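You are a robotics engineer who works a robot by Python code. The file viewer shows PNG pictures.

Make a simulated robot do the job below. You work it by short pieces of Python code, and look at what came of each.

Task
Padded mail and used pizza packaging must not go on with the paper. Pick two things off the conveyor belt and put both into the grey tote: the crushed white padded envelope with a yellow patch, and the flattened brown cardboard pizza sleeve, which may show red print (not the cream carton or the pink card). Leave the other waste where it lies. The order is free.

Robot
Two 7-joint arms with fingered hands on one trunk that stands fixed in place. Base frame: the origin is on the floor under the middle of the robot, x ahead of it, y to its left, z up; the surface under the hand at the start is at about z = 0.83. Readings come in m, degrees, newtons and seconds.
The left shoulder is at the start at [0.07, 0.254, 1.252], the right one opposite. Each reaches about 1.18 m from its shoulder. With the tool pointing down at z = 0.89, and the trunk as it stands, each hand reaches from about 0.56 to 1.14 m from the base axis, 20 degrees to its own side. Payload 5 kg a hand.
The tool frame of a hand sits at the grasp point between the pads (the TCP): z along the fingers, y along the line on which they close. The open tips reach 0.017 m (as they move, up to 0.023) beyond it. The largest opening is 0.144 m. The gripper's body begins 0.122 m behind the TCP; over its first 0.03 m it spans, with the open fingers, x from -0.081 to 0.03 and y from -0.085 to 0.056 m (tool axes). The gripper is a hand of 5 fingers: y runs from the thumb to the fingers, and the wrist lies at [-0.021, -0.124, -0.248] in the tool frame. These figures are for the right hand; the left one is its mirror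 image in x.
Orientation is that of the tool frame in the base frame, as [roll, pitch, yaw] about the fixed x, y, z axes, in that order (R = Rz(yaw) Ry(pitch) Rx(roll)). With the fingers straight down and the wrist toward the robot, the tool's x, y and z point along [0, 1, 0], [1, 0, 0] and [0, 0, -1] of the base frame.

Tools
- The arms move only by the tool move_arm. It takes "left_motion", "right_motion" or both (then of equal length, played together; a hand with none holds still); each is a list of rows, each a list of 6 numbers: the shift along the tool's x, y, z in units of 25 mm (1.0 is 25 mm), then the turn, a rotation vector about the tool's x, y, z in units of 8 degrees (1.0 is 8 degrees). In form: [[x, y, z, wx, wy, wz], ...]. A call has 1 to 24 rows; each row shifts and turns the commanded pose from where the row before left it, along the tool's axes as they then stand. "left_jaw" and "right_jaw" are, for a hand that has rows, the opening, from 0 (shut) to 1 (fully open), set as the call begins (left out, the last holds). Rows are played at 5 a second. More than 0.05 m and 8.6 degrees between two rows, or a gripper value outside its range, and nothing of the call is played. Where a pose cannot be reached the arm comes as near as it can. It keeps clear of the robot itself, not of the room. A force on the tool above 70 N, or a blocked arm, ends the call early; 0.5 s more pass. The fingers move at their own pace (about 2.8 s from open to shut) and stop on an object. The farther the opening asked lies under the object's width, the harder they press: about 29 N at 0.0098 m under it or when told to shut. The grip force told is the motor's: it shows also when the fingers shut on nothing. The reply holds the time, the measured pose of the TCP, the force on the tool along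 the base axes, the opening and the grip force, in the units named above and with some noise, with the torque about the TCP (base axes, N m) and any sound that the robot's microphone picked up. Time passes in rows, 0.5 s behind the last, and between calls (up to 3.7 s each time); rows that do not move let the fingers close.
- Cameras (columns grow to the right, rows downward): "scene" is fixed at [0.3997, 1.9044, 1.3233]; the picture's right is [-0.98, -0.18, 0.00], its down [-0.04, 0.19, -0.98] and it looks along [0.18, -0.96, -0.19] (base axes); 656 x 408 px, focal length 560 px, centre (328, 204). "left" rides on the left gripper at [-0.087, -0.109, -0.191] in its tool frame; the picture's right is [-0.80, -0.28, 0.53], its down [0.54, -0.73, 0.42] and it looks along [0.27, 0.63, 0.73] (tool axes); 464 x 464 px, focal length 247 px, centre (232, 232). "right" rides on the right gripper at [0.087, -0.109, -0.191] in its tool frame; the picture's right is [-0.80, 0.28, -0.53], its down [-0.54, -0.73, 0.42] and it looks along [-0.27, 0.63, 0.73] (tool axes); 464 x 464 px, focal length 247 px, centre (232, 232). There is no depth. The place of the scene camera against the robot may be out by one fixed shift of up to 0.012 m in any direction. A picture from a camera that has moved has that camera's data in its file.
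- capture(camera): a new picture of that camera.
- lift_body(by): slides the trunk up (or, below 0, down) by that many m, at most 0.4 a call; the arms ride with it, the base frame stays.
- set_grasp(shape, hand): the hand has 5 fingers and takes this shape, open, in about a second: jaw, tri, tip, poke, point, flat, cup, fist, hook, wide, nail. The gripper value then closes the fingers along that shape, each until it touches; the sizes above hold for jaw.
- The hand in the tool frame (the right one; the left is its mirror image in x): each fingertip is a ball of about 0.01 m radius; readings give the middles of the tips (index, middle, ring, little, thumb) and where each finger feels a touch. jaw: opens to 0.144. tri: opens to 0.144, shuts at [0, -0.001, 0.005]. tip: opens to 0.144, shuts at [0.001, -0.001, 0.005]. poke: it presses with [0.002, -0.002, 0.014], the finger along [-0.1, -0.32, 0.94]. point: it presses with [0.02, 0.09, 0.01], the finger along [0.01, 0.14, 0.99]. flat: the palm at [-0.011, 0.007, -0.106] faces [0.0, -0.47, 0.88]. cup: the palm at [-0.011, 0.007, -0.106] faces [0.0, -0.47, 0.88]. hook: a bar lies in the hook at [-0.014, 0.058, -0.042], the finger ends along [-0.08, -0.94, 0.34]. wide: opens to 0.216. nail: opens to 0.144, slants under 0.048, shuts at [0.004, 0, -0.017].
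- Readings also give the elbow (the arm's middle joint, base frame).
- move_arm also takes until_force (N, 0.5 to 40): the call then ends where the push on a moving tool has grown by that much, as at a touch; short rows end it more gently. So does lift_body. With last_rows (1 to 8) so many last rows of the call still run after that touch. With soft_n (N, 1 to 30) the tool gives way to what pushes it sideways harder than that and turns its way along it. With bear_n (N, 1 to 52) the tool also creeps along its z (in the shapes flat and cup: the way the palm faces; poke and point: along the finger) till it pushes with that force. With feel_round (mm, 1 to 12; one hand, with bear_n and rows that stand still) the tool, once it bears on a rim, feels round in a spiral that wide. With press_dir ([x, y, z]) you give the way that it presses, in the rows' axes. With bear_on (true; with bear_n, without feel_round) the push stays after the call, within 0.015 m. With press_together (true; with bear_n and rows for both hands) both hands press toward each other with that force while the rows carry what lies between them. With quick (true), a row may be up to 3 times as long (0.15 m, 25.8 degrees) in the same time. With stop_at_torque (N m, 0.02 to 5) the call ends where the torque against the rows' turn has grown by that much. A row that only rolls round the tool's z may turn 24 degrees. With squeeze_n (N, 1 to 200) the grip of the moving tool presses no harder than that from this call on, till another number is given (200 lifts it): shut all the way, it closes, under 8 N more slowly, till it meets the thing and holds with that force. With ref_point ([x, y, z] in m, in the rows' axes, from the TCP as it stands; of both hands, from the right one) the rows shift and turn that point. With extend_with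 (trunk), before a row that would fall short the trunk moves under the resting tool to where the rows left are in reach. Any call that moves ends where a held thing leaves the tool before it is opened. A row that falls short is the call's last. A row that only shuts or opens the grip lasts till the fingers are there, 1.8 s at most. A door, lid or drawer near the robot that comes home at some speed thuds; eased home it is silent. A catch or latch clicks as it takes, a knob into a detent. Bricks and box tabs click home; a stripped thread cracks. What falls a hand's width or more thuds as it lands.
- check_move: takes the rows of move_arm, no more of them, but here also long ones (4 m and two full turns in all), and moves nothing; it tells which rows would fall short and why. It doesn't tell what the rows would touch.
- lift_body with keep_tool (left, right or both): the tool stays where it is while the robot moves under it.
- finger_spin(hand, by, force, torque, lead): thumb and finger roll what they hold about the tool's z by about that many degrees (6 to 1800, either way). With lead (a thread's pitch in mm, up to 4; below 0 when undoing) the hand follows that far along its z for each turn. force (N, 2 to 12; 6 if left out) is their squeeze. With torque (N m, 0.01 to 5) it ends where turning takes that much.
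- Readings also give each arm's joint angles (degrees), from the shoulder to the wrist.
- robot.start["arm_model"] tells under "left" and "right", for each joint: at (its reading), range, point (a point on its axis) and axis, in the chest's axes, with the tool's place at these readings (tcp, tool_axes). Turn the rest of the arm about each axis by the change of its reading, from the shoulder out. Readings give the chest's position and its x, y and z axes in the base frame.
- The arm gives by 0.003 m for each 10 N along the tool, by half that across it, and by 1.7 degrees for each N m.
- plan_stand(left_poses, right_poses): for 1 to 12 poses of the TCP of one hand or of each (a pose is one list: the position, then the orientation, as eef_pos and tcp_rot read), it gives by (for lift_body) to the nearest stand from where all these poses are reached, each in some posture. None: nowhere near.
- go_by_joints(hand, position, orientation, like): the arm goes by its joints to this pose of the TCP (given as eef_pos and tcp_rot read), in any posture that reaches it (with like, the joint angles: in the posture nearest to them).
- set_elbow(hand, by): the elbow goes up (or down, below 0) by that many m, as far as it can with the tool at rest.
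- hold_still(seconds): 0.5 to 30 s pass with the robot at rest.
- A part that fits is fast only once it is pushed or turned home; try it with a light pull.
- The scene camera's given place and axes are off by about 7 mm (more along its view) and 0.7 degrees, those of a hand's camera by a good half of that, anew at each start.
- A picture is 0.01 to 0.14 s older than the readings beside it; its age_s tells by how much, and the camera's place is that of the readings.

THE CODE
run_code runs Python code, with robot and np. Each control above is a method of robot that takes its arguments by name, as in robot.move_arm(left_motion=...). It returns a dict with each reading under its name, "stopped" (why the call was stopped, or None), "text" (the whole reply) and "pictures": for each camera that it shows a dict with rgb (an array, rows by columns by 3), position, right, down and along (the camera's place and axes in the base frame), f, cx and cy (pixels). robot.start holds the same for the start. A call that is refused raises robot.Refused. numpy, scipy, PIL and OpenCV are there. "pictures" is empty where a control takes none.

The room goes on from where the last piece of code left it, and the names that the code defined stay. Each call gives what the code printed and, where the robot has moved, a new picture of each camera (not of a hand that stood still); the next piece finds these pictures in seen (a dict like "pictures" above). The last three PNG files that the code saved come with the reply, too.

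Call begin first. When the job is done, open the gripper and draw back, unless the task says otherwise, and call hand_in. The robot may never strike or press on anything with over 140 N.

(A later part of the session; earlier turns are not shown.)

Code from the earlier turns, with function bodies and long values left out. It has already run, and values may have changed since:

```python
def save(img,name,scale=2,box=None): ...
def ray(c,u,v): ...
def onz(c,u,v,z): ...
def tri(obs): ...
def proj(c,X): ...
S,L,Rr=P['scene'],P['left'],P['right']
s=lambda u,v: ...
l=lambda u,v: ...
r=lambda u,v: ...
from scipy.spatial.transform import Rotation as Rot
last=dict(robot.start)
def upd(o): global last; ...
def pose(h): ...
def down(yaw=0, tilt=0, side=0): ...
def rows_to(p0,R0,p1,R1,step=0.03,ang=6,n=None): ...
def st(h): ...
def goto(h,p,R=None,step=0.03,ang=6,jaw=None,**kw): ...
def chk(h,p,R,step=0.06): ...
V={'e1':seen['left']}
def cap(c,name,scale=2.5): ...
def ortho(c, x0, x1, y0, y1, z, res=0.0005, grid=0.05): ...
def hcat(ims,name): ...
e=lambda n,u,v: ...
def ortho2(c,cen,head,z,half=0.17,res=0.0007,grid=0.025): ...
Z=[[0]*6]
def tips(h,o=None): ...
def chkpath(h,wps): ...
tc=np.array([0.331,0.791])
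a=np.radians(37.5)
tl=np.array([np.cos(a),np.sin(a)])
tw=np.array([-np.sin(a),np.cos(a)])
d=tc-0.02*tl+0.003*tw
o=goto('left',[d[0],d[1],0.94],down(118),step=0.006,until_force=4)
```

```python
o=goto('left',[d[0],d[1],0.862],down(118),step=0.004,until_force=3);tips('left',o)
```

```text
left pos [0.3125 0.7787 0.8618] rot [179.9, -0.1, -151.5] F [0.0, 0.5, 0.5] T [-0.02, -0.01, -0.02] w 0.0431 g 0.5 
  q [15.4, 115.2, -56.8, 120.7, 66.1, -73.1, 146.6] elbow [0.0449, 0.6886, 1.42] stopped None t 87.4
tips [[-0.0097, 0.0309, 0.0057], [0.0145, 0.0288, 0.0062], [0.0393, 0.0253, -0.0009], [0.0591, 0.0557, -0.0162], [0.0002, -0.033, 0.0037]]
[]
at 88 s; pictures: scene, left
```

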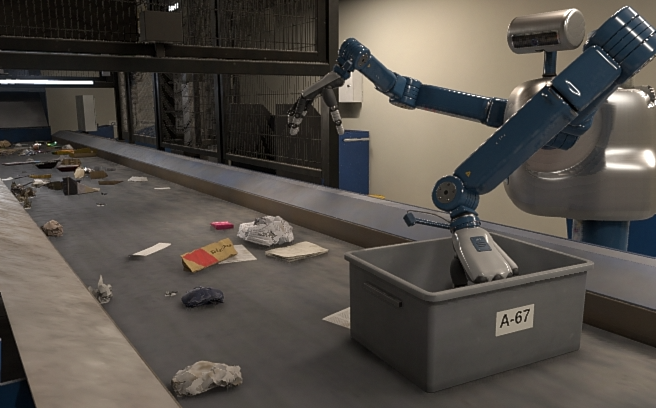

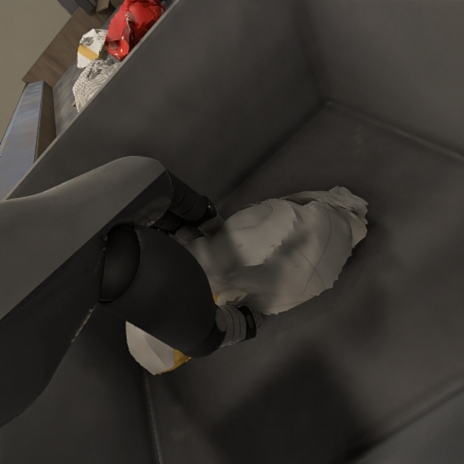

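```python
o=goto('left',[d[0],d[1]+0.002,0.857],down(118),step=0.003,until_force=3)
o=upd(robot.move_arm(left_motion=Z*6,left_jaw=0.5));st('left');tips('left',o)
o=upd(robot.move_arm(left_motion=Z*6,left_jaw=0.74));st('left');tips('left',o)
```

```text
left pos [0.313  0.7842 0.8578] rot [-179.9, -0.2, -152.1] F [-0.5, 0.4, -1.1] T [0.0, 0.03, -0.01] w 0.0431 g 0.5 
  q [15.3, 114.9, -57.0, 120.0, 65.7, -72.5, 146.0] elbow [0.0456, 0.6921, 1.4165] stopped None t 93.2
left pos [0.3129 0.7841 0.858 ] rot [180.0, -0.1, -152.1] F [0.4, -0.2, -0.3] T [0.01, 0.02, -0.01] w 0.1086 g 0.1 
  q [15.3, 114.9, -57.0, 120.1, 65.6, -72.5, 146.1] elbow [0.0456, 0.6921, 1.4165] stopped None t 95.5
tips [[-0.0089, 0.0639, 0.006], [0.0159, 0.0641, 0.0064], [0.0395, 0.0648, 0.0007], [0.0593, 0.0611, -0.0174], [-0.0005, -0.0655, 0.0041]]
['left_mean force: [-0.14, 0.06, 0.01]', 'right_mean force: [0.11, 0.01, 0.13]']
left pos [0.3129 0.7841 0.858 ] rot [180.0, -0.1, -152.1] F [-0.7, 0.0, 0.5] T [0.01, -0.03, -0.01] w 0.1604 g 0.1 
  q [15.3, 114.9, -57.0, 120.1, 65.6, -72.5, 146.1] elbow [0.0456, 0.6921, 1.4165] stopped None t 97.9
tips [[-0.0088, 0.09, -0.0001], [0.0163, 0.0898, 0.0018], [0.0391, 0.0907, -0.0045], [0.062, 0.0872, -0.0315], [0.0, -0.0914, -0.0016]]
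['left_mean force: [-0.11, -0.25, 0.04]', 'right_mean force: [-0.22, -0.07, -0.03]']
at 98 s; pictures: scene, left
```

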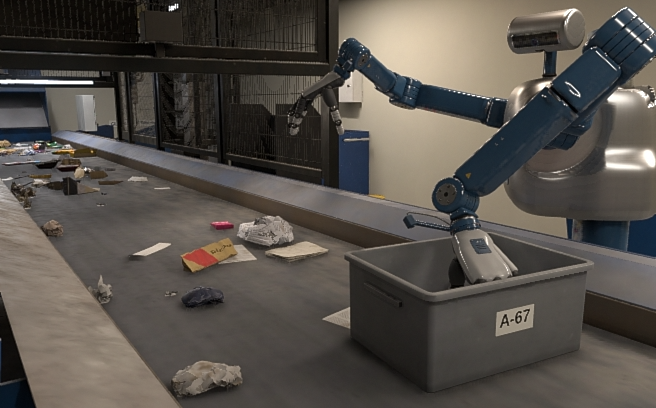

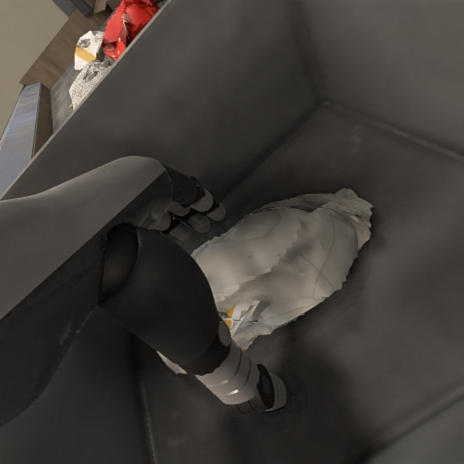

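```python
o=goto('left',[d[0],d[1]+0.002,0.96],down(118),step=0.005,until_force=4);tips('left',o)
if not o['stopped']:
    o=goto('left',[d[0],d[1]+0.002,1.13],down(118),step=0.015);tips('left',o)
```

```text
left pos [0.3125 0.7835 0.9613] rot [180.0, -0.1, -152.1] F [-0.2, 0.2, 0.0] T [-0.01, -0.06, -0.01] w 0.1604 g 0.1 
  q [20.0, 124.4, -53.4, 122.7, 74.9, -74.8, 138.1] elbow [0.0061, 0.6558, 1.4823] stopped None t 102.5
tips [[-0.0088, 0.09, -0.0001], [0.0163, 0.0898, 0.0018], [0.0391, 0.0907, -0.0045], [0.062, 0.0872, -0.0315], [0.0, -0.0914, -0.0016]]
[]
left pos [0.3123 0.7815 1.1307] rot [-179.8, 0.4, -152.1] F [-0.9, 0.8, -0.3] T [-0.01, 0.05, -0.03] w 0.1604 g 0.1 
  q [28.8, 134.5, -43.9, 120.7, 88.1, -85.0, 123.2] elbow [-0.0572, 0.6037, 1.5361] stopped None t 105.4
tips [[-0.0088, 0.09, -0.0001], [0.0163, 0.0898, 0.0018], [0.0391, 0.0907, -0.0045], [0.062, 0.0872, -0.0315], [0.0, -0.0914, -0.0016]]
[]
at 105 s; pictures: scene, left
```

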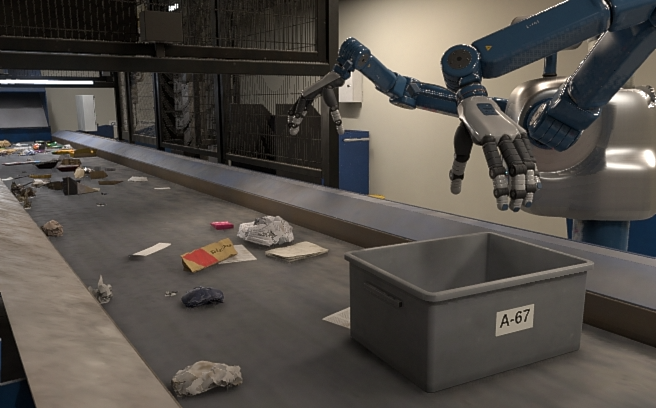

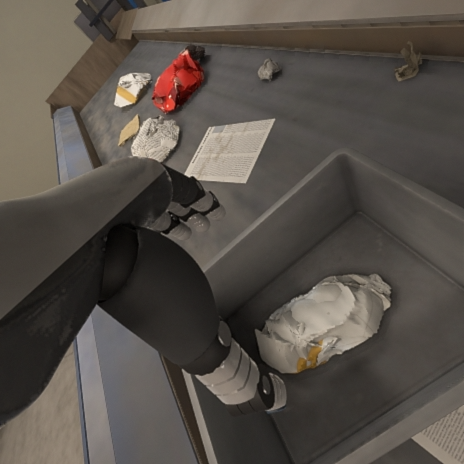

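```python
V['t2']=seen['left']
upd(robot.set_grasp(shape='jaw',hand='left'))
goto('left',[0.66,0.68,1.16],down(40),step=0.03,ang=5)
goto('left',[0.88,0.48,1.12],down(5),step=0.03,ang=5)
cap('left','p1')
goto('left',[1.02,0.50,1.06],down(5),step=0.02,ang=5)
cap('left','p2')
```

```text
left pos [0.6617 0.6804 1.1599] rot [180.0, -0.4, 129.9] F [-0.5, -0.5, -0.1] T [0.01, -0.03, -0.04] w 0.1374 g 0.1 
  q [-4.0, 115.2, 3.2, 102.6, 81.6, -63.3, 62.3] elbow [0.1195, 0.6747, 1.4449] stopped None t 110.3
left pos [0.8779 0.4799 1.1213] rot [179.9, 0.1, 95.1] F [0.0, 0.9, -0.5] T [-0.01, -0.04, 0.01] w 0.1374 g 0.1 
  q [-45.6, 133.3, 33.6, 82.3, 102.7, -41.9, 32.4] elbow [0.3309, 0.5823, 1.4613] stopped None t 113.3
left pos [1.0069 0.4969 1.0663] rot [179.9, 0.4, 95.0] F [-0.2, -0.5, -0.6] T [0.02, -0.05, 0.02] w 0.1374 g 0.1 
  q [-64.7, 145.9, 37.9, 50.9, 123.6, -40.4, 11.2] elbow [0.4414, 0.4983, 1.3904] stopped None t 117.7
at 118 s; pictures: scene, left, p1.png, p2.png
```

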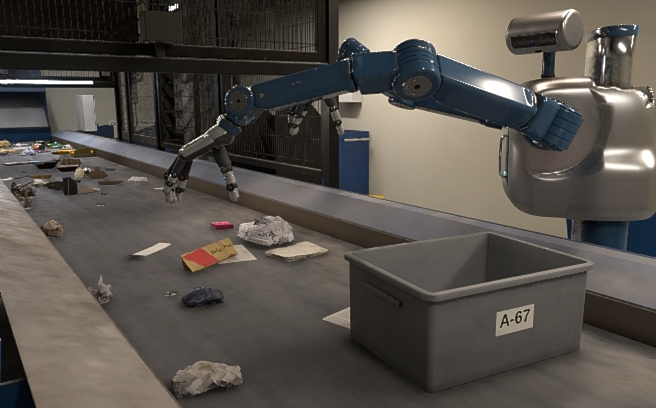

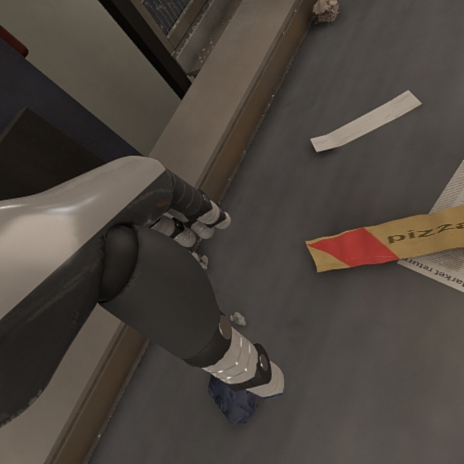

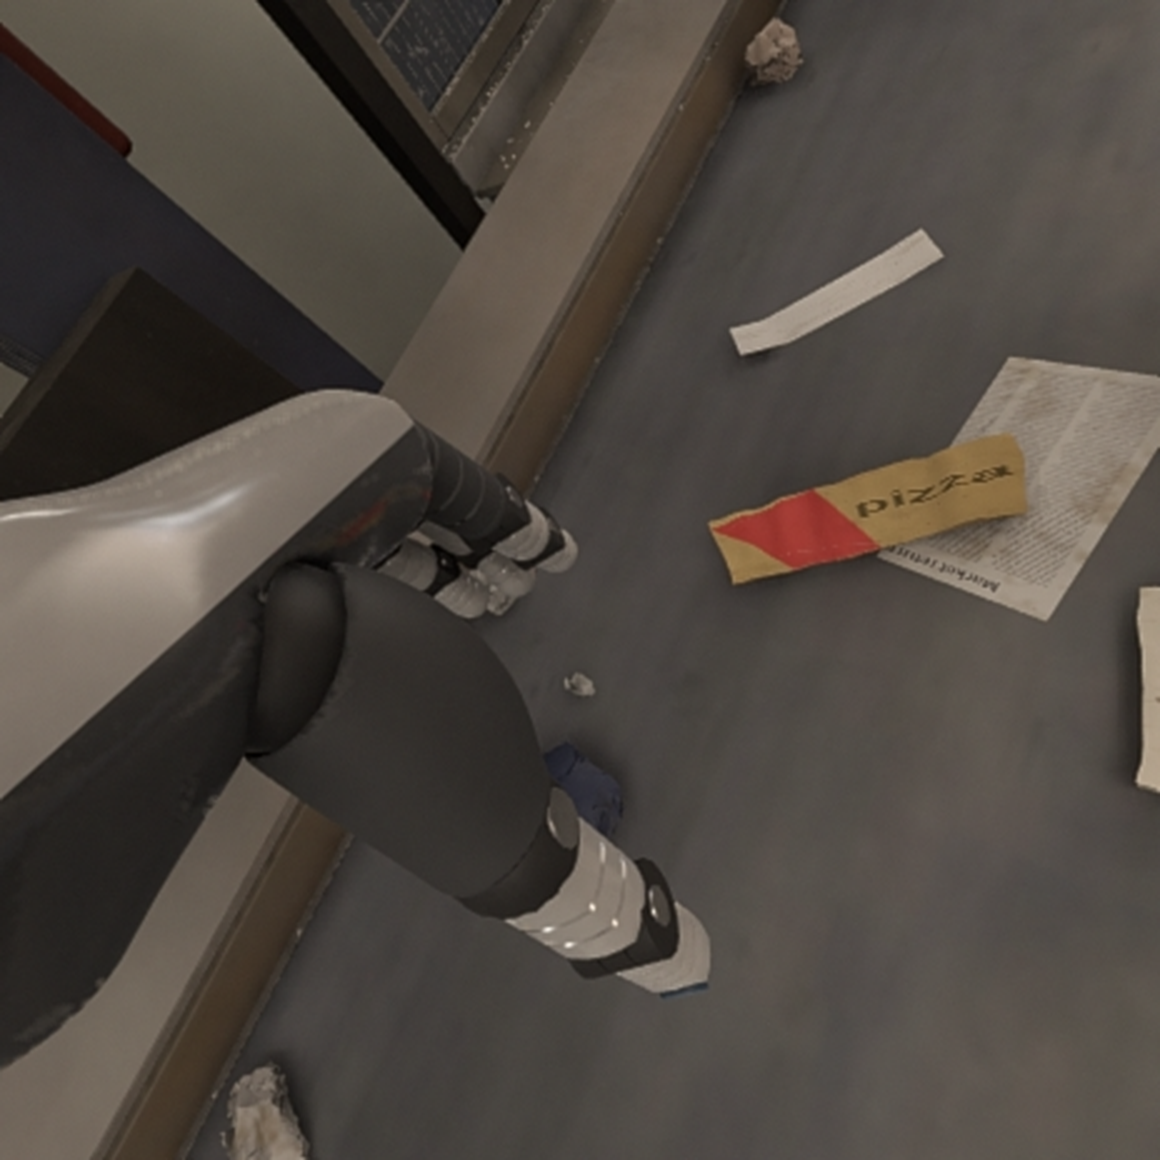

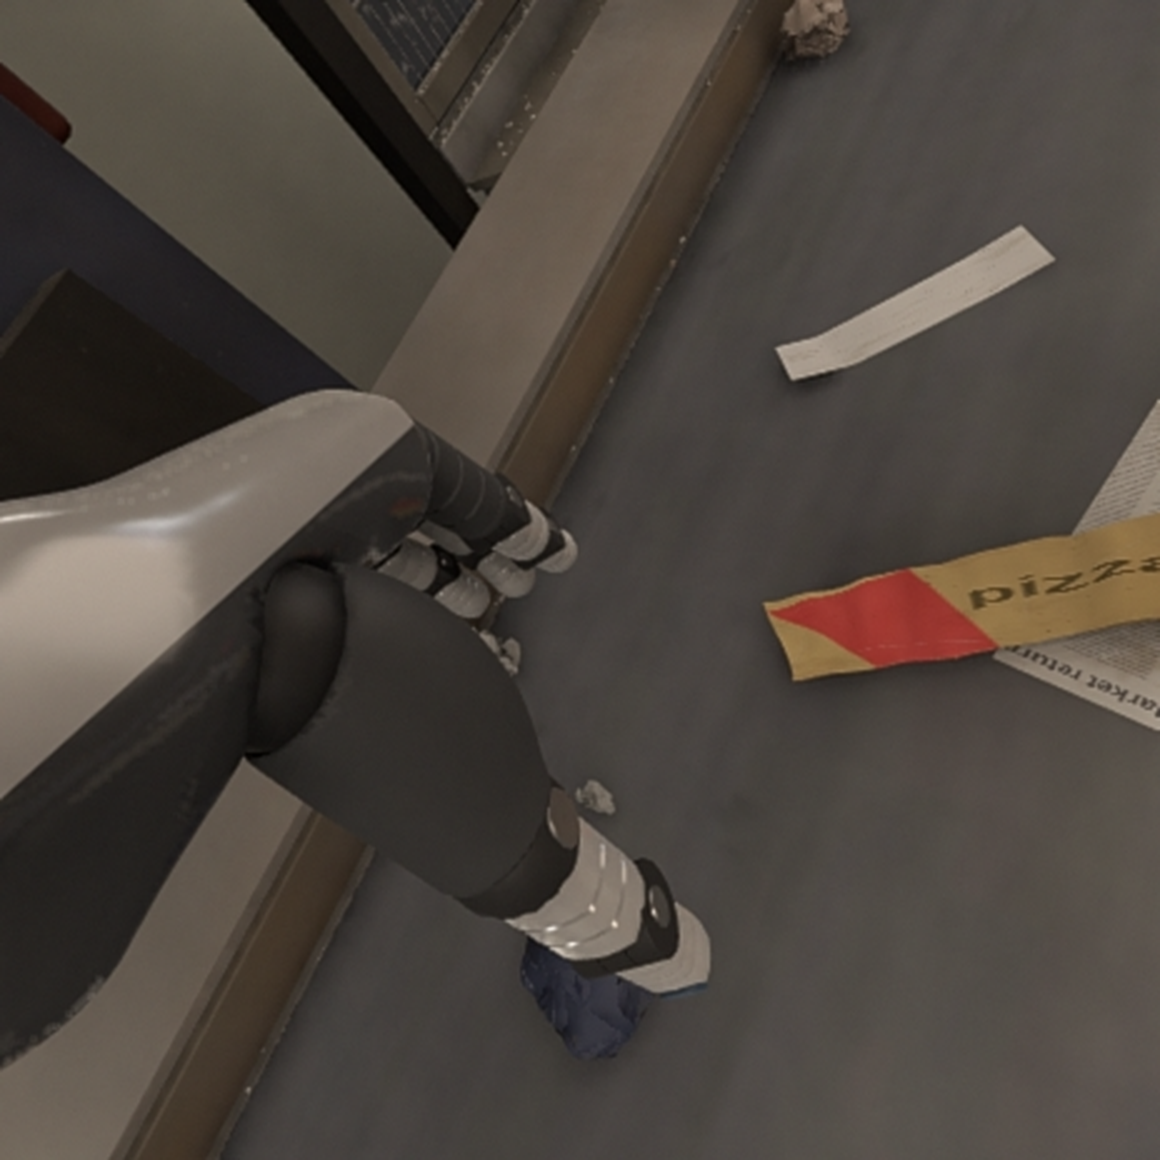

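```python
pts={}
for nm,obs in dict(
 endL_low=[e('p1',733,584),e('p2',794,681),r(106,355),l(669,410)],
 endL_high=[e('p1',709,523),e('p2',764,603),r(146,307),l(651,372)],
 red_high=[e('p1',814,489),e('p2',909,569),r(215,378),l(708,342)],
 red_low=[e('p1',879,546),e('p2',998,648),r(199,449),l(747,373)],
 endR_low=[e('p1',1026,514),r(273,523),l(819,337)],
 endR_high=[e('p1',1012,434),r(314,478),l(805,294)],
 news_a=[e('p1',879,556),e('p2',993,659)],
 news_b=[e('p1',1046,620),r(188,562),l(829,387)],
 news_c=[e('p1',1009,357),r(399,481),l(815,263)]).items():
    print(nm,tri(obs),tri(obs[:2])[0]);pts[nm]=tri(obs)[0]
save(seen['scene']['rgb'],'z.png',10,(170,225,270,285))
```

```text
endL_low (array([1.0784, 0.4468, 0.8363]), [0.0025, 0.0014, 0.0041, 0.0026]) [1.0754 0.4476 0.844 ]
endL_high (array([1.1174, 0.4376, 0.8812]), [0.0018, 0.0014, 0.0038, 0.0024]) [1.1188 0.439  0.8807]
red_high (array([1.093 , 0.3521, 0.8818]), [0.0019, 0.0013, 0.0044, 0.0022]) [1.0924 0.3533 0.8854]
red_low (array([1.0454, 0.3314, 0.8358]), [0.0028, 0.0006, 0.0039, 0.0017]) [1.0404 0.3339 0.8498]
endR_low (array([1.0158, 0.2375, 0.8386]), [0.0027, 0.0031, 0.0028]) [1.0199 0.2375 0.8285]
endR_high (array([1.0508, 0.2262, 0.8853]), [0.0014, 0.0005, 0.0016]) [1.0522 0.2269 0.8836]
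news_a (array([1.0404, 0.3369, 0.8353]), [0.0006, 0.0006]) [1.0404 0.3369 0.8353]
news_b (array([0.9428, 0.2696, 0.8293]), [0.0025, 0.0029, 0.002]) [0.9453 0.2702 0.8211]
news_c (array([1.1517, 0.1673, 0.8319]), [0.0027, 0.0027, 0.0026]) [1.1562 0.1671 0.8249]
at 118 s; pictures: z.png
```

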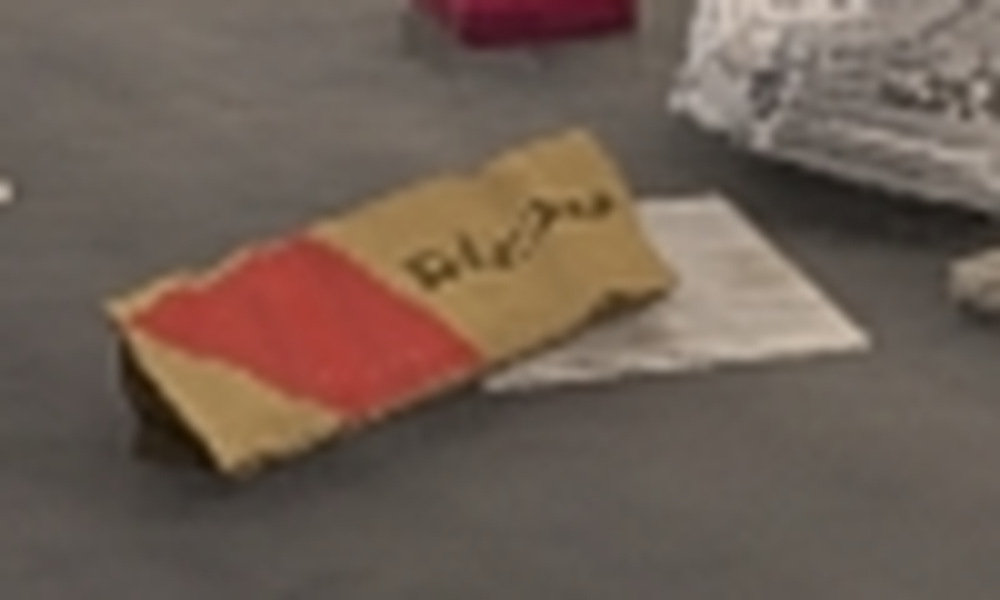

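```python
from scipy.optimize import least_squares
AM=robot.start['arm_model']
def fk(h,q):
    m=AM[h];T=np.eye(4);pts_=[]
    for i in range(7):
        ax=np.array(m['axis'][i]);ax/=np.linalg.norm(ax);p=np.array(m['point'][i])
        pts_.append(T[:3,:3]@p+T[:3,3])
        Rm=Rot.from_rotvec(ax*np.radians(q[i]-m['at'][i])).as_matrix()
        A=np.eye(4);A[:3,:3]=Rm;A[:3,3]=p-Rm@p;T=T@A
    C=np.array(last['chest axes']).T;c=np.array(last['chest position'])
    return C@(T[:3,:3]@np.array(m['tcp'])+T[:3,3])+c,Rot.from_matrix(C@T[:3,:3]@np.array(m['tool_axes']).T),[C@p+c for p in pts_]
p,R,_=fk('left',last['left_joint angles']);print(p,R.as_euler('xyz',degrees=True),last['left_eef_pos'])
def ik(h,p,R,q0,w=1e-5):
    rg=np.array(AM[h]['range'])
    def f(q):
        a,b,_=fk(h,q);return np.r_[a-p,0.3*(b*R.inv()).as_rotvec(),w*(q-q0)]
    s_=least_squares(f,np.clip(q0,rg[:,0]+3,rg[:,1]-3),bounds=(rg[:,0]+2,rg[:,1]-2))
    return s_.x.round(0),round(float(np.linalg.norm(s_.fun[:6])),4),fk(h,s_.x)[2][3].round(3)
for tilt in (0,5,10):
    for q0 in ([80,15,80,30,100,-60,60],[40,60,60,60,100,-70,40],[70,10,10,40,160,-60,0]):
        print(tilt,ik('left',np.array([1.07,0.337,0.85]),down(-16.5,tilt),np.array(q0,float)))
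    print(robot.plan_stand(left_poses=[[1.07,0.337,z]+list(down(-16.5,tilt).as_euler('xyz',degrees=True)) for z in (0.85,0.95)])['text'])
```

```text
[1.00109455 0.49344708 1.07182405] [179.59959274   0.18901769  95.04345208] [1.0069, 0.4969, 1.0663]
0 (array([ 81.,   5.,  98.,   9., 108.,  49., 139.]), 0.0036, array([0.53 , 0.324, 1.169]))
0 (array([ 76.,  10., -12.,   9.,  32., -52., -31.]), 0.0037, array([0.53 , 0.324, 1.169]))
0 (array([ 78.,  13., -62.,   9.,  80., -48., -29.]), 0.0037, array([0.53 , 0.324, 1.169]))
by: None
5 (array([ 86.,  -2., 117.,  28., 105.,  46., 121.]), 0.0, array([0.539, 0.263, 1.194]))
5 (array([ 67.,  13., -16.,  28.,  37., -55., -26.]), 0.0, array([0.506, 0.351, 1.095]))
5 (array([ 73.,  21., -60.,  28.,  75., -46., -19.]), 0.0, array([0.506, 0.392, 1.131]))
by: None
10 (array([ 90.,  -4., 128.,  37., 108.,  41., 106.]), 0.0, array([0.541, 0.247, 1.22 ]))
10 (array([ 61.,  16., -16.,  37.,  39., -53., -25.]), 0.0, array([0.486, 0.367, 1.056]))
10 (array([ 68.,  25., -55.,  37.,  69., -43., -15.]), 0.0, array([0.485, 0.423, 1.102]))
by: None
at 124 s; pictures: scene
```

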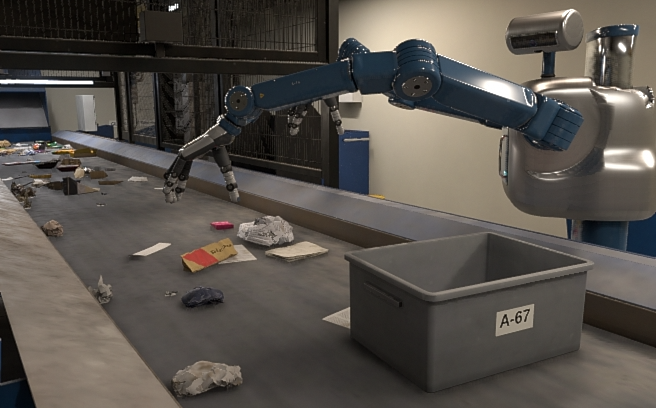

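```python
for hd,tilt,x in [(-16.5,15,1.07),(-16.5,20,1.07),(-16.5,30,1.07),(0,10,1.07),(-16.5,10,1.03),(-16.5,0,1.0)]:
    print(hd,tilt,x,robot.plan_stand(left_poses=[[x,0.337,z]+[float(t) for t in down(hd,tilt).as_euler('xyz',degrees=True)] for z in (0.85,)])['text'])
for tilt in (0,5,10,15):
    print(tilt);chkpath('left',[([0.95,0.4,1.05],down(-10,tilt)),([1.07,0.337,0.95],down(-16.5,tilt)),([1.07,0.337,0.85],down(-16.5,tilt))])
```

```text
-16.5 15 1.07 by: -0.1
-16.5 20 1.07 by: -0.1
-16.5 30 1.07 by: -0.2
0 10 1.07 by: -0.1
-16.5 10 1.03 by: -0.1
-16.5 0 1.0 by: -0.1
0
left hand would fall short: row 11, 12, 13, 14, 15, 16, 17, 18, 19, 20, 21, 22, 23, 24 (row 11: joint 1, 2 at its end (1 is at the shoulder); short by 0.015 m and 1.0 degrees; the last pose is in reach with the trunk moved by -0.05 m; with extend_with the robot looks for a place from which the rows are in reach)
left fingertips at the last pose, as now bent (base frame): [[1.144, 0.307, 0.844], [1.153, 0.331, 0.844], [1.16, 0.352, 0.85], [1.163, 0.374, 0.876], [0.99, 0.362, 0.846]]
5
left hand would fall short: row 12, 13, 14, 15, 16, 17, 18, 19, 20, 21, 22, 23, 24 (row 12: joint 1, 2 at its end (1 is at the shoulder); short by 0.018 m and 1.0 degrees; another posture of the arm reaches the last pose; with extend_with the robot looks for a place from which the rows are in reach)
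left fingertips at the last pose, as now bent (base frame): [[1.144, 0.307, 0.851], [1.153, 0.331, 0.85], [1.16, 0.352, 0.856], [1.161, 0.375, 0.882], [0.99, 0.362, 0.839]]
10
left hand would fall short: row 12, 13, 14, 15, 16, 17, 18, 19, 20, 21, 22, 23, 24 (row 12: joint 1, 2 at its end (1 is at the shoulder); short by 0.003 m and 0.0 degrees; another posture of the arm reaches the last pose; with extend_with the robot looks for a place from which the rows are in reach)
left fingertips at the last pose, as now bent (base frame): [[1.143, 0.307, 0.859], [1.152, 0.331, 0.858], [1.159, 0.353, 0.864], [1.158, 0.376, 0.889], [0.991, 0.361, 0.832]]
15
left hand would fall short: row 13, 14, 15, 16, 17, 18, 19, 20, 21, 22, 23, 24 (row 13: joint 1, 2 at its end (1 is at the shoulder); short by 0.012 m and 0.0 degrees; another posture of the arm reaches the last pose; with extend_with the robot looks for a place from which the rows are in reach)
left fingertips at the last pose, as now bent (base frame): [[1.143, 0.307, 0.865], [1.152, 0.331, 0.865], [1.158, 0.353, 0.871], [1.155, 0.377, 0.896], [0.994, 0.361, 0.825]]
at 130 s; pictures: scene
```

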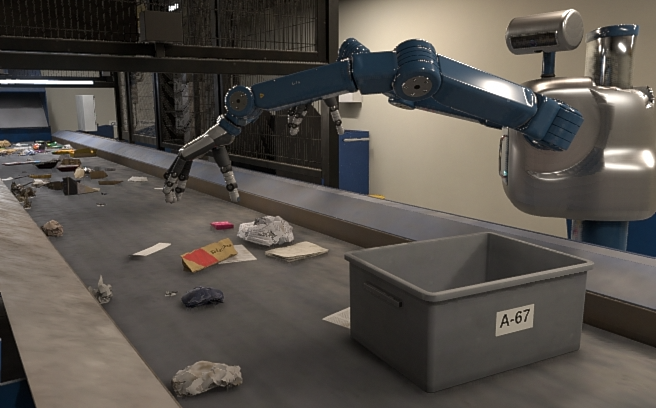

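```python
for z in (0.88,0.92,0.96):
    print(z,[round(float(onz(*r(*uv),z)[:2]@tl),3) for uv in [(640,1150),(945,830),(470,1155),(20,1145),(490,890)]],[round(float(onz(S,*uv,z)[:2]@tl),3) for uv in [(640,252),(400,198),(640,295),(400,232)]])
goto('left',[0.78,0.50,1.15],down(5,5),step=0.025,ang=5)
o=upd(robot.set_elbow(hand='left',by=-0.3));st('left')
```

```text
0.88 [0.36, 0.453, 0.42, 0.535, 0.578] [-0.009, 0.128, 0.316, 0.468]
0.92 [0.379, 0.466, 0.435, 0.541, 0.581] [0.125, 0.25, 0.42, 0.559]
0.96 [0.399, 0.479, 0.45, 0.548, 0.585] [0.259, 0.371, 0.525, 0.65]
left pos [0.7778 0.4988 1.15  ] rot [174.6, 0.0, 95.3] F [0.1, 0.6, -0.1] T [-0.06, 0.06, 0.0] w 0.1374 g 0.0 
  q [-23.5, 128.9, 14.3, 101.9, 93.5, -34.8, 43.7] elbow [0.2185, 0.6119, 1.5118] stopped None t 134.1
left pos [0.7784 0.4988 1.1494] rot [174.9, -0.1, 95.3] F [0.2, -0.5, 0.3] T [0.03, 0.02, 0.01] w 0.1374 g 0.1 
  q [-65.5, 108.5, 77.3, 101.8, 73.8, -64.7, 39.3] elbow [0.2356, 0.6885, 1.3155] stopped None t 137.1
at 137 s; pictures: scene, left
```

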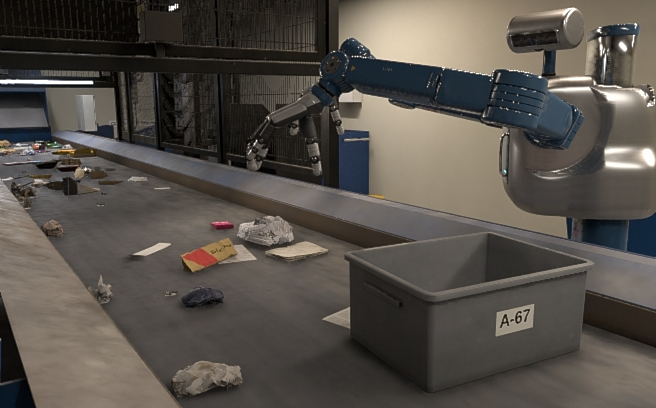

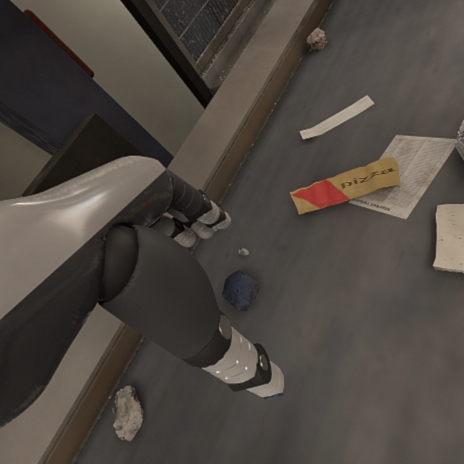

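```python
V['p3']=seen['left']
qc=np.array(last['left_joint angles'])
pt=np.array([0.78,0.50,1.17]);Rt=down(5,5)
for q0 in ([100,65,-90,100,74,-65,39],[70,60,-50,100,70,-75,30],[50,55,-30,100,65,-85,30]):
    q,err,el=ik('left',pt,Rt,np.array(q0,float));print(q,err,el)
    for t in np.linspace(0,1,6):
        p,R,js=fk('left',qc+(q-qc)*t);print('   ',p.round(2),js[3].round(2),js[5].round(2))
```

```text
[104.  71. -88.  99.  73. -69.  36.] 0.0 [0.252 0.684 1.298]
    [0.77 0.5  1.15] [0.24 0.69 1.32] [0.62 0.5  1.39]
    [0.71 0.63 1.18] [0.15 0.71 1.33] [0.56 0.6  1.42]
    [0.67 0.7  1.15] [0.1  0.72 1.29] [0.52 0.67 1.38]
    [0.69 0.66 1.11] [0.12 0.72 1.23] [0.54 0.67 1.34]
    [0.74 0.57 1.11] [0.19 0.71 1.23] [0.6  0.6  1.35]
    [0.78 0.51 1.17] [0.25 0.68 1.3 ] [0.63 0.51 1.41]
[ 74.  66. -49.  99.  65. -81.  31.] 0.0 [0.281 0.672 1.214]
    [0.77 0.5  1.15] [0.24 0.69 1.32] [0.62 0.5  1.39]
    [0.71 0.64 1.19] [0.15 0.71 1.32] [0.56 0.6  1.42]
    [0.66 0.71 1.16] [0.11 0.72 1.27] [0.52 0.67 1.4 ]
    [0.67 0.69 1.12] [0.12 0.72 1.21] [0.53 0.68 1.36]
    [0.72 0.61 1.11] [0.19 0.7  1.18] [0.58 0.62 1.35]
    [0.78 0.5  1.17] [0.28 0.67 1.21] [0.64 0.51 1.41]
[ 61.  59. -29.  99.  57. -90.  26.] 0.0 [0.308 0.647 1.155]
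    [0.77 0.5  1.15] [0.24 0.69 1.32] [0.62 0.5  1.39]
    [0.71 0.65 1.19] [0.15 0.71 1.31] [0.56 0.61 1.42]
    [0.65 0.73 1.17] [0.1  0.72 1.25] [0.51 0.68 1.4 ]
    [0.65 0.72 1.12] [0.12 0.71 1.18] [0.51 0.69 1.36]
    [0.71 0.63 1.11] [0.2  0.69 1.13] [0.57 0.63 1.35]
    [0.78 0.5  1.17] [0.31 0.65 1.15] [0.64 0.51 1.41]
at 137 s; pictures: none, as the robot has not moved
```

```python
o=upd(robot.go_by_joints(hand='left',position=[0.78,0.50,1.18],orientation=[float(t) for t in Rt.as_euler('xyz',degrees=True)],like=[85,68,-62,99,68,-77,33]));st('left')
for tilt in (0,4,8):
    print(tilt);chkpath('left',[([0.95,0.4,1.05],down(-10,tilt)),([1.07,0.337,0.95],down(-16.5,tilt)),([1.07,0.337,0.85],down(-16.5,tilt))])
```

```text
left pos [0.7815 0.4999 1.1783] rot [175.0, 0.0, 95.2] F [0.3, 0.5, 0.4] T [0.0, -0.02, -0.04] w 0.1374 g 0.1 
  q [82.4, 68.4, -58.6, 100.0, 67.4, -79.4, 33.2] elbow [0.2743, 0.6778, 1.2411] stopped None t 149.9
0
left hand would fall short: row 24 (row 24: the arm is stretched; short by 0.01 m and 0.0 degrees; the last pose is in reach with the trunk moved by -0.05 m; with extend_with the robot looks for a place from which the rows are in reach)
left fingertips at the last pose, as now bent (base frame): [[1.142, 0.305, 0.847], [1.151, 0.328, 0.846], [1.159, 0.35, 0.852], [1.162, 0.372, 0.878], [0.988, 0.36, 0.849]]
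4
every row is in reach
left fingertips at the last pose, as now bent (base frame): [[1.142, 0.305, 0.852], [1.151, 0.328, 0.851], [1.159, 0.35, 0.857], [1.16, 0.372, 0.883], [0.989, 0.36, 0.843]]
8
every row is in reach
left fingertips at the last pose, as now bent (base frame): [[1.142, 0.304, 0.858], [1.151, 0.328, 0.857], [1.158, 0.35, 0.863], [1.158, 0.373, 0.888], [0.99, 0.359, 0.837]]
at 151 s; pictures: scene, left
```

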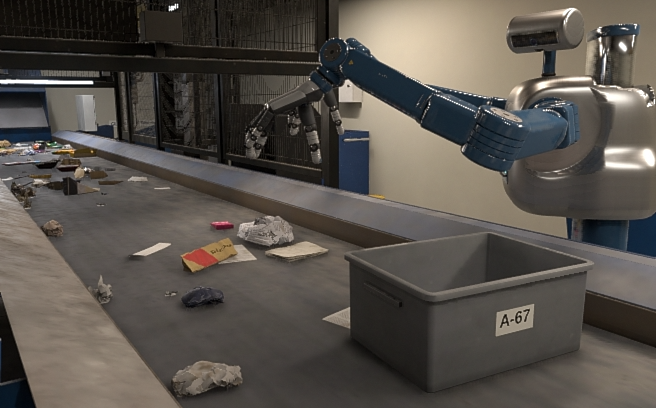

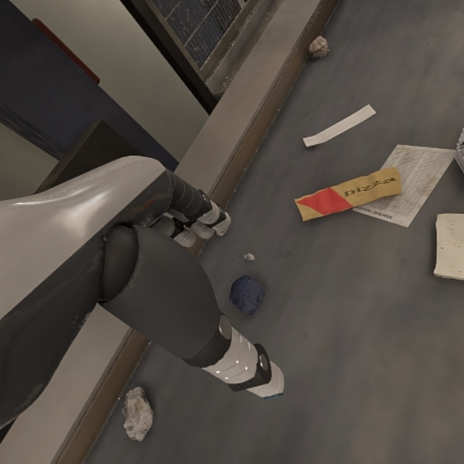

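```python
V['p4']=seen['left']
a=np.radians(-16.6);sf=np.array([np.cos(a),np.sin(a),0]);sl=np.array([-np.sin(a),np.cos(a),0])
off=(np.array([193.0,272.3])-proj(S,pts['endL_low'])+np.array([180.8,255.3])-proj(S,pts['endL_high']))/2
print(off,np.array([193.0,272.3])-proj(S,pts['endL_low']))
for uv in [(193.0,272.3),(180.8,255.3),(183.5,270.5),(182.0,263.5)]:
    p,dd=ray(S,*(np.array(uv)-off));X=p+dd*((pts['endL_high']-p)@sl)/(dd@sl);print(uv,round((X-pts['endL_low'])@sf,4),round(X[2],4))
for k in ('endL_low','endL_high','red_low','red_high','endR_low','endR_high','news_a','news_b','news_c'): print(k,round((pts[k]-[1.065,0.337,0])@sf,4),round((pts[k]-[1.065,0.337,0])@sl,4),pts[k][2])
goto('left',[0.98,0.40,1.05],down(-12,4),step=0.025,ang=4,jaw=0.65)
cap('left','p5',0)
goto('left',[1.068,0.345,0.96],down(-16.6,4),step=0.015,ang=4);tips('left')
cap('left','p6')
hcat([ortho2(V[n],(1.065,0.337),-16.6,z) for n,z in (('p5',0.836),('p6',0.836),('p6',0.882))],'o.png')
```

```text
[2.34678508 7.48698104] [2.45277357 7.73789627]
(193.0, 272.3) -0.0024 0.8364
(180.8, 255.3) 0.0404 0.8818
(183.5, 270.5) 0.0332 0.8368
(182.0, 263.5) 0.0375 0.8574
endL_low -0.0185 0.1091 0.8363
endL_high 0.0215 0.1114 0.8812
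red_low -0.0172 -0.011 0.8358
red_high 0.0225 0.0225 0.8818
endR_low -0.0187 -0.1094 0.8386
endR_high 0.018 -0.1102 0.8853
news_a -0.0235 -0.0071 0.8353
news_b -0.0979 -0.0995 0.8293
news_c 0.1316 -0.1379 0.8319
left pos [0.9784 0.3993 1.0503] rot [176.2, 0.3, 77.8] F [0.9, -0.1, -1.5] T [0.0, 0.02, -0.03] w 0.094 g 0.1 
  q [78.8, 43.6, -62.6, 66.5, 69.3, -63.4, 7.4] elbow [0.4286, 0.5543, 1.198] stopped None t 155.9
left pos [1.0673 0.3457 0.9617] rot [176.0, -0.5, 73.3] F [0.3, 0.7, -0.3] T [-0.03, 0.01, -0.02] w 0.094 g 0.0 
  q [78.2, 26.1, -61.3, 38.1, 71.5, -54.6, -10.6] elbow [0.4984, 0.4334, 1.1835] stopped None t 158.5
tips [[-0.0074, 0.0574, 0.0065], [0.016, 0.0569, 0.0068], [0.0389, 0.0569, 0.0001], [0.0599, 0.0586, -0.0173], [-0.0001, -0.058, 0.0042]]
at 159 s; pictures: scene, left, p6.png, o.png
```

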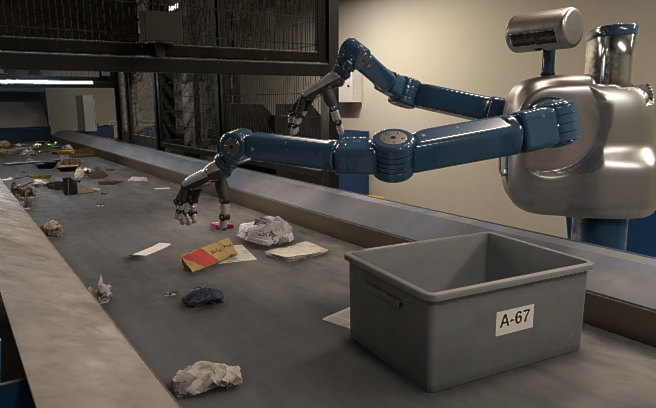

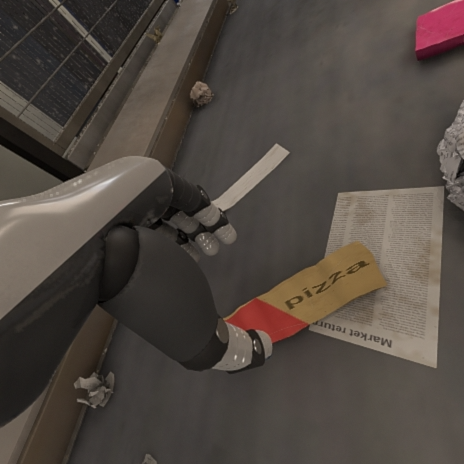

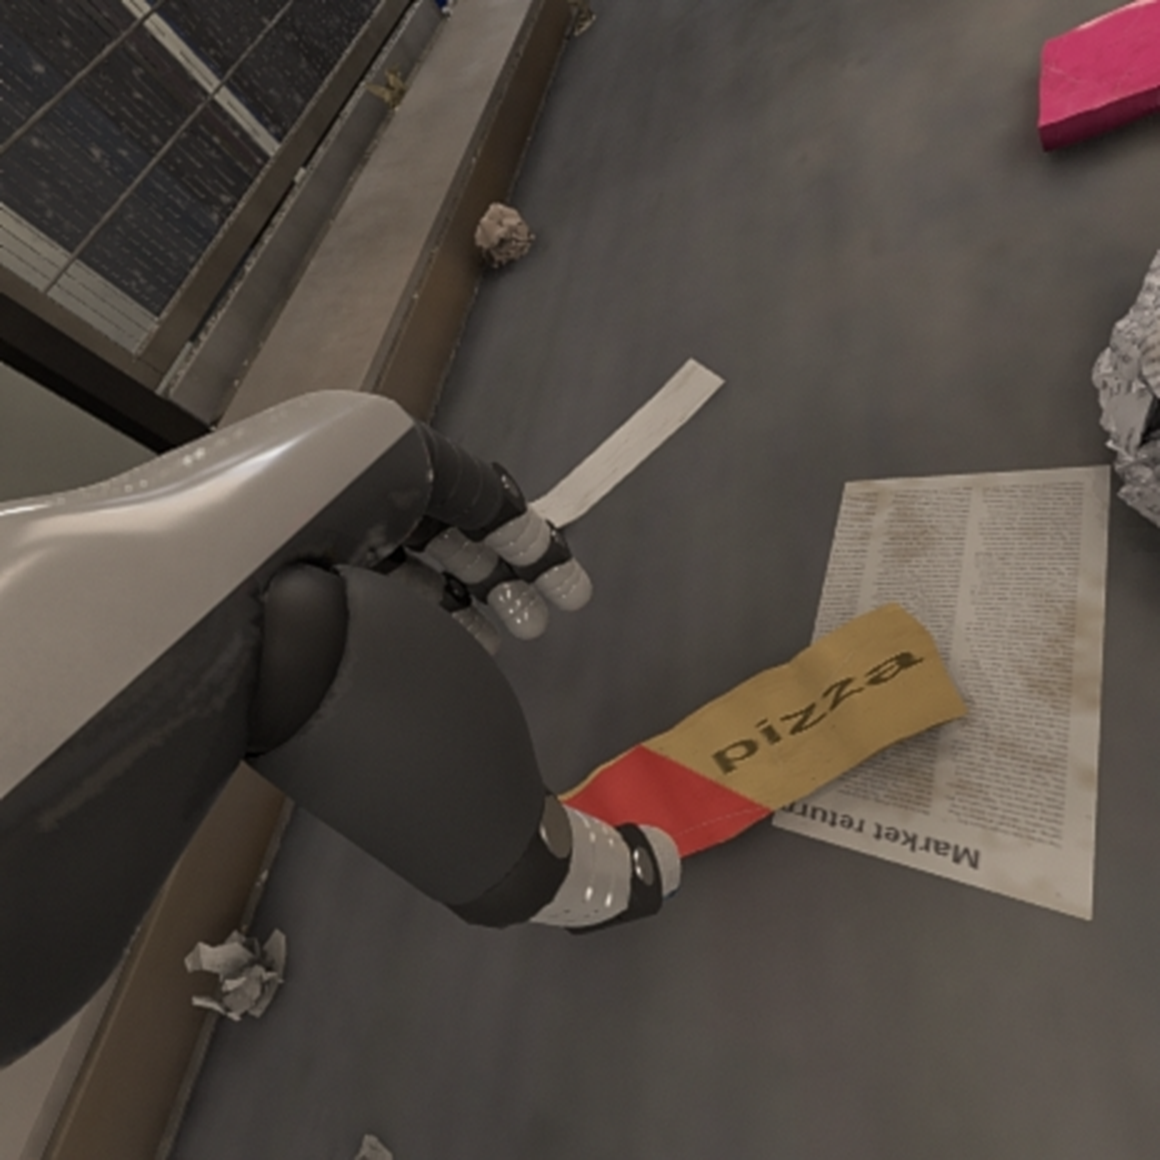

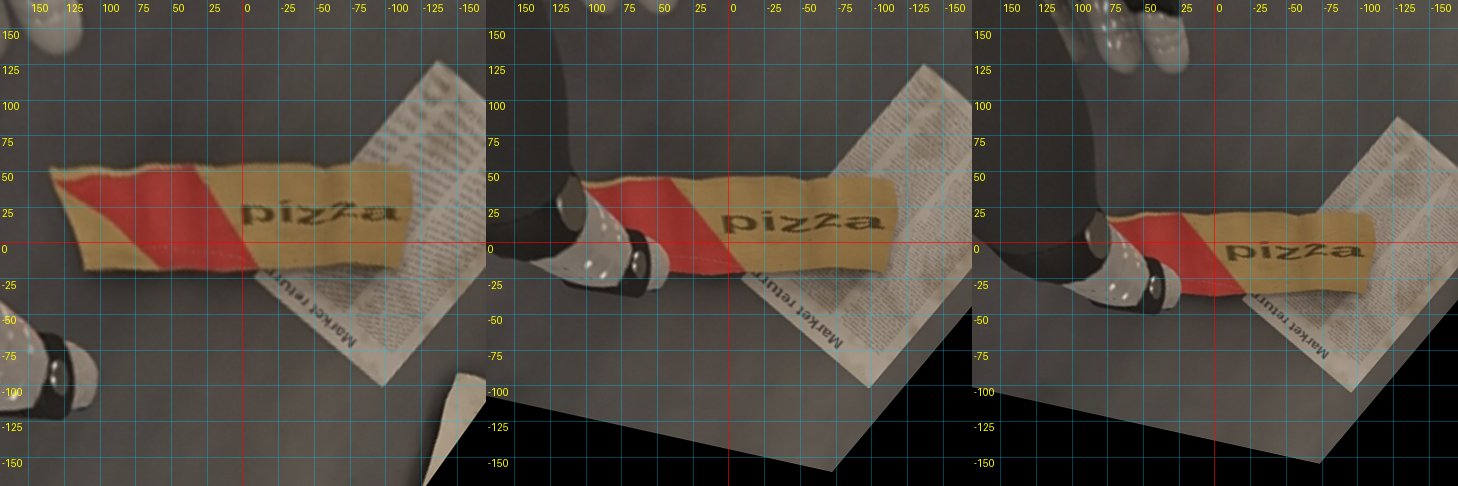

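```python
gs=np.array([1.065,0.337,0])+0.004*sl-0.002*sf
Rg=down(-16.6,3.5)
goto('left',[gs[0],gs[1],0.91],Rg,step=0.012,jaw=0.58)
o=goto('left',[gs[0],gs[1],0.853],Rg,step=0.004,until_force=3);tips('left',o)
cap('left','p7');cap('scene','s9',0);save(V['s9']['rgb'],'z.png',9,(160,195,280,290))
```

```text
left pos [1.0673 0.3405 0.9076] rot [176.2, 0.4, 73.3] F [0.1, 0.9, -1.2] T [0.02, 0.01, 0.04] w 0.0835 g 0.1 
  q [75.0, 24.7, -60.0, 35.7, 71.5, -51.7, -12.6] elbow [0.4956, 0.4212, 1.1538] stopped None t 160.0
left pos [1.0618 0.3417 0.8548] rot [176.5, 0.0, 73.8] F [0.0, -0.6, -0.2] T [0.02, 0.0, -0.01] w 0.0835 g 0.1 
  q [72.4, 24.1, -62.0, 34.0, 72.7, -47.6, -13.4] elbow [0.4948, 0.4159, 1.1356] stopped None t 163.8
tips [[-0.0078, 0.0511, 0.0057], [0.0149, 0.0517, 0.006], [0.0394, 0.0527, 0.0006], [0.0594, 0.0501, -0.015], [-0.0001, -0.0535, 0.0035]]
[]
at 164 s; pictures: scene, left, p7.png, z.png
```

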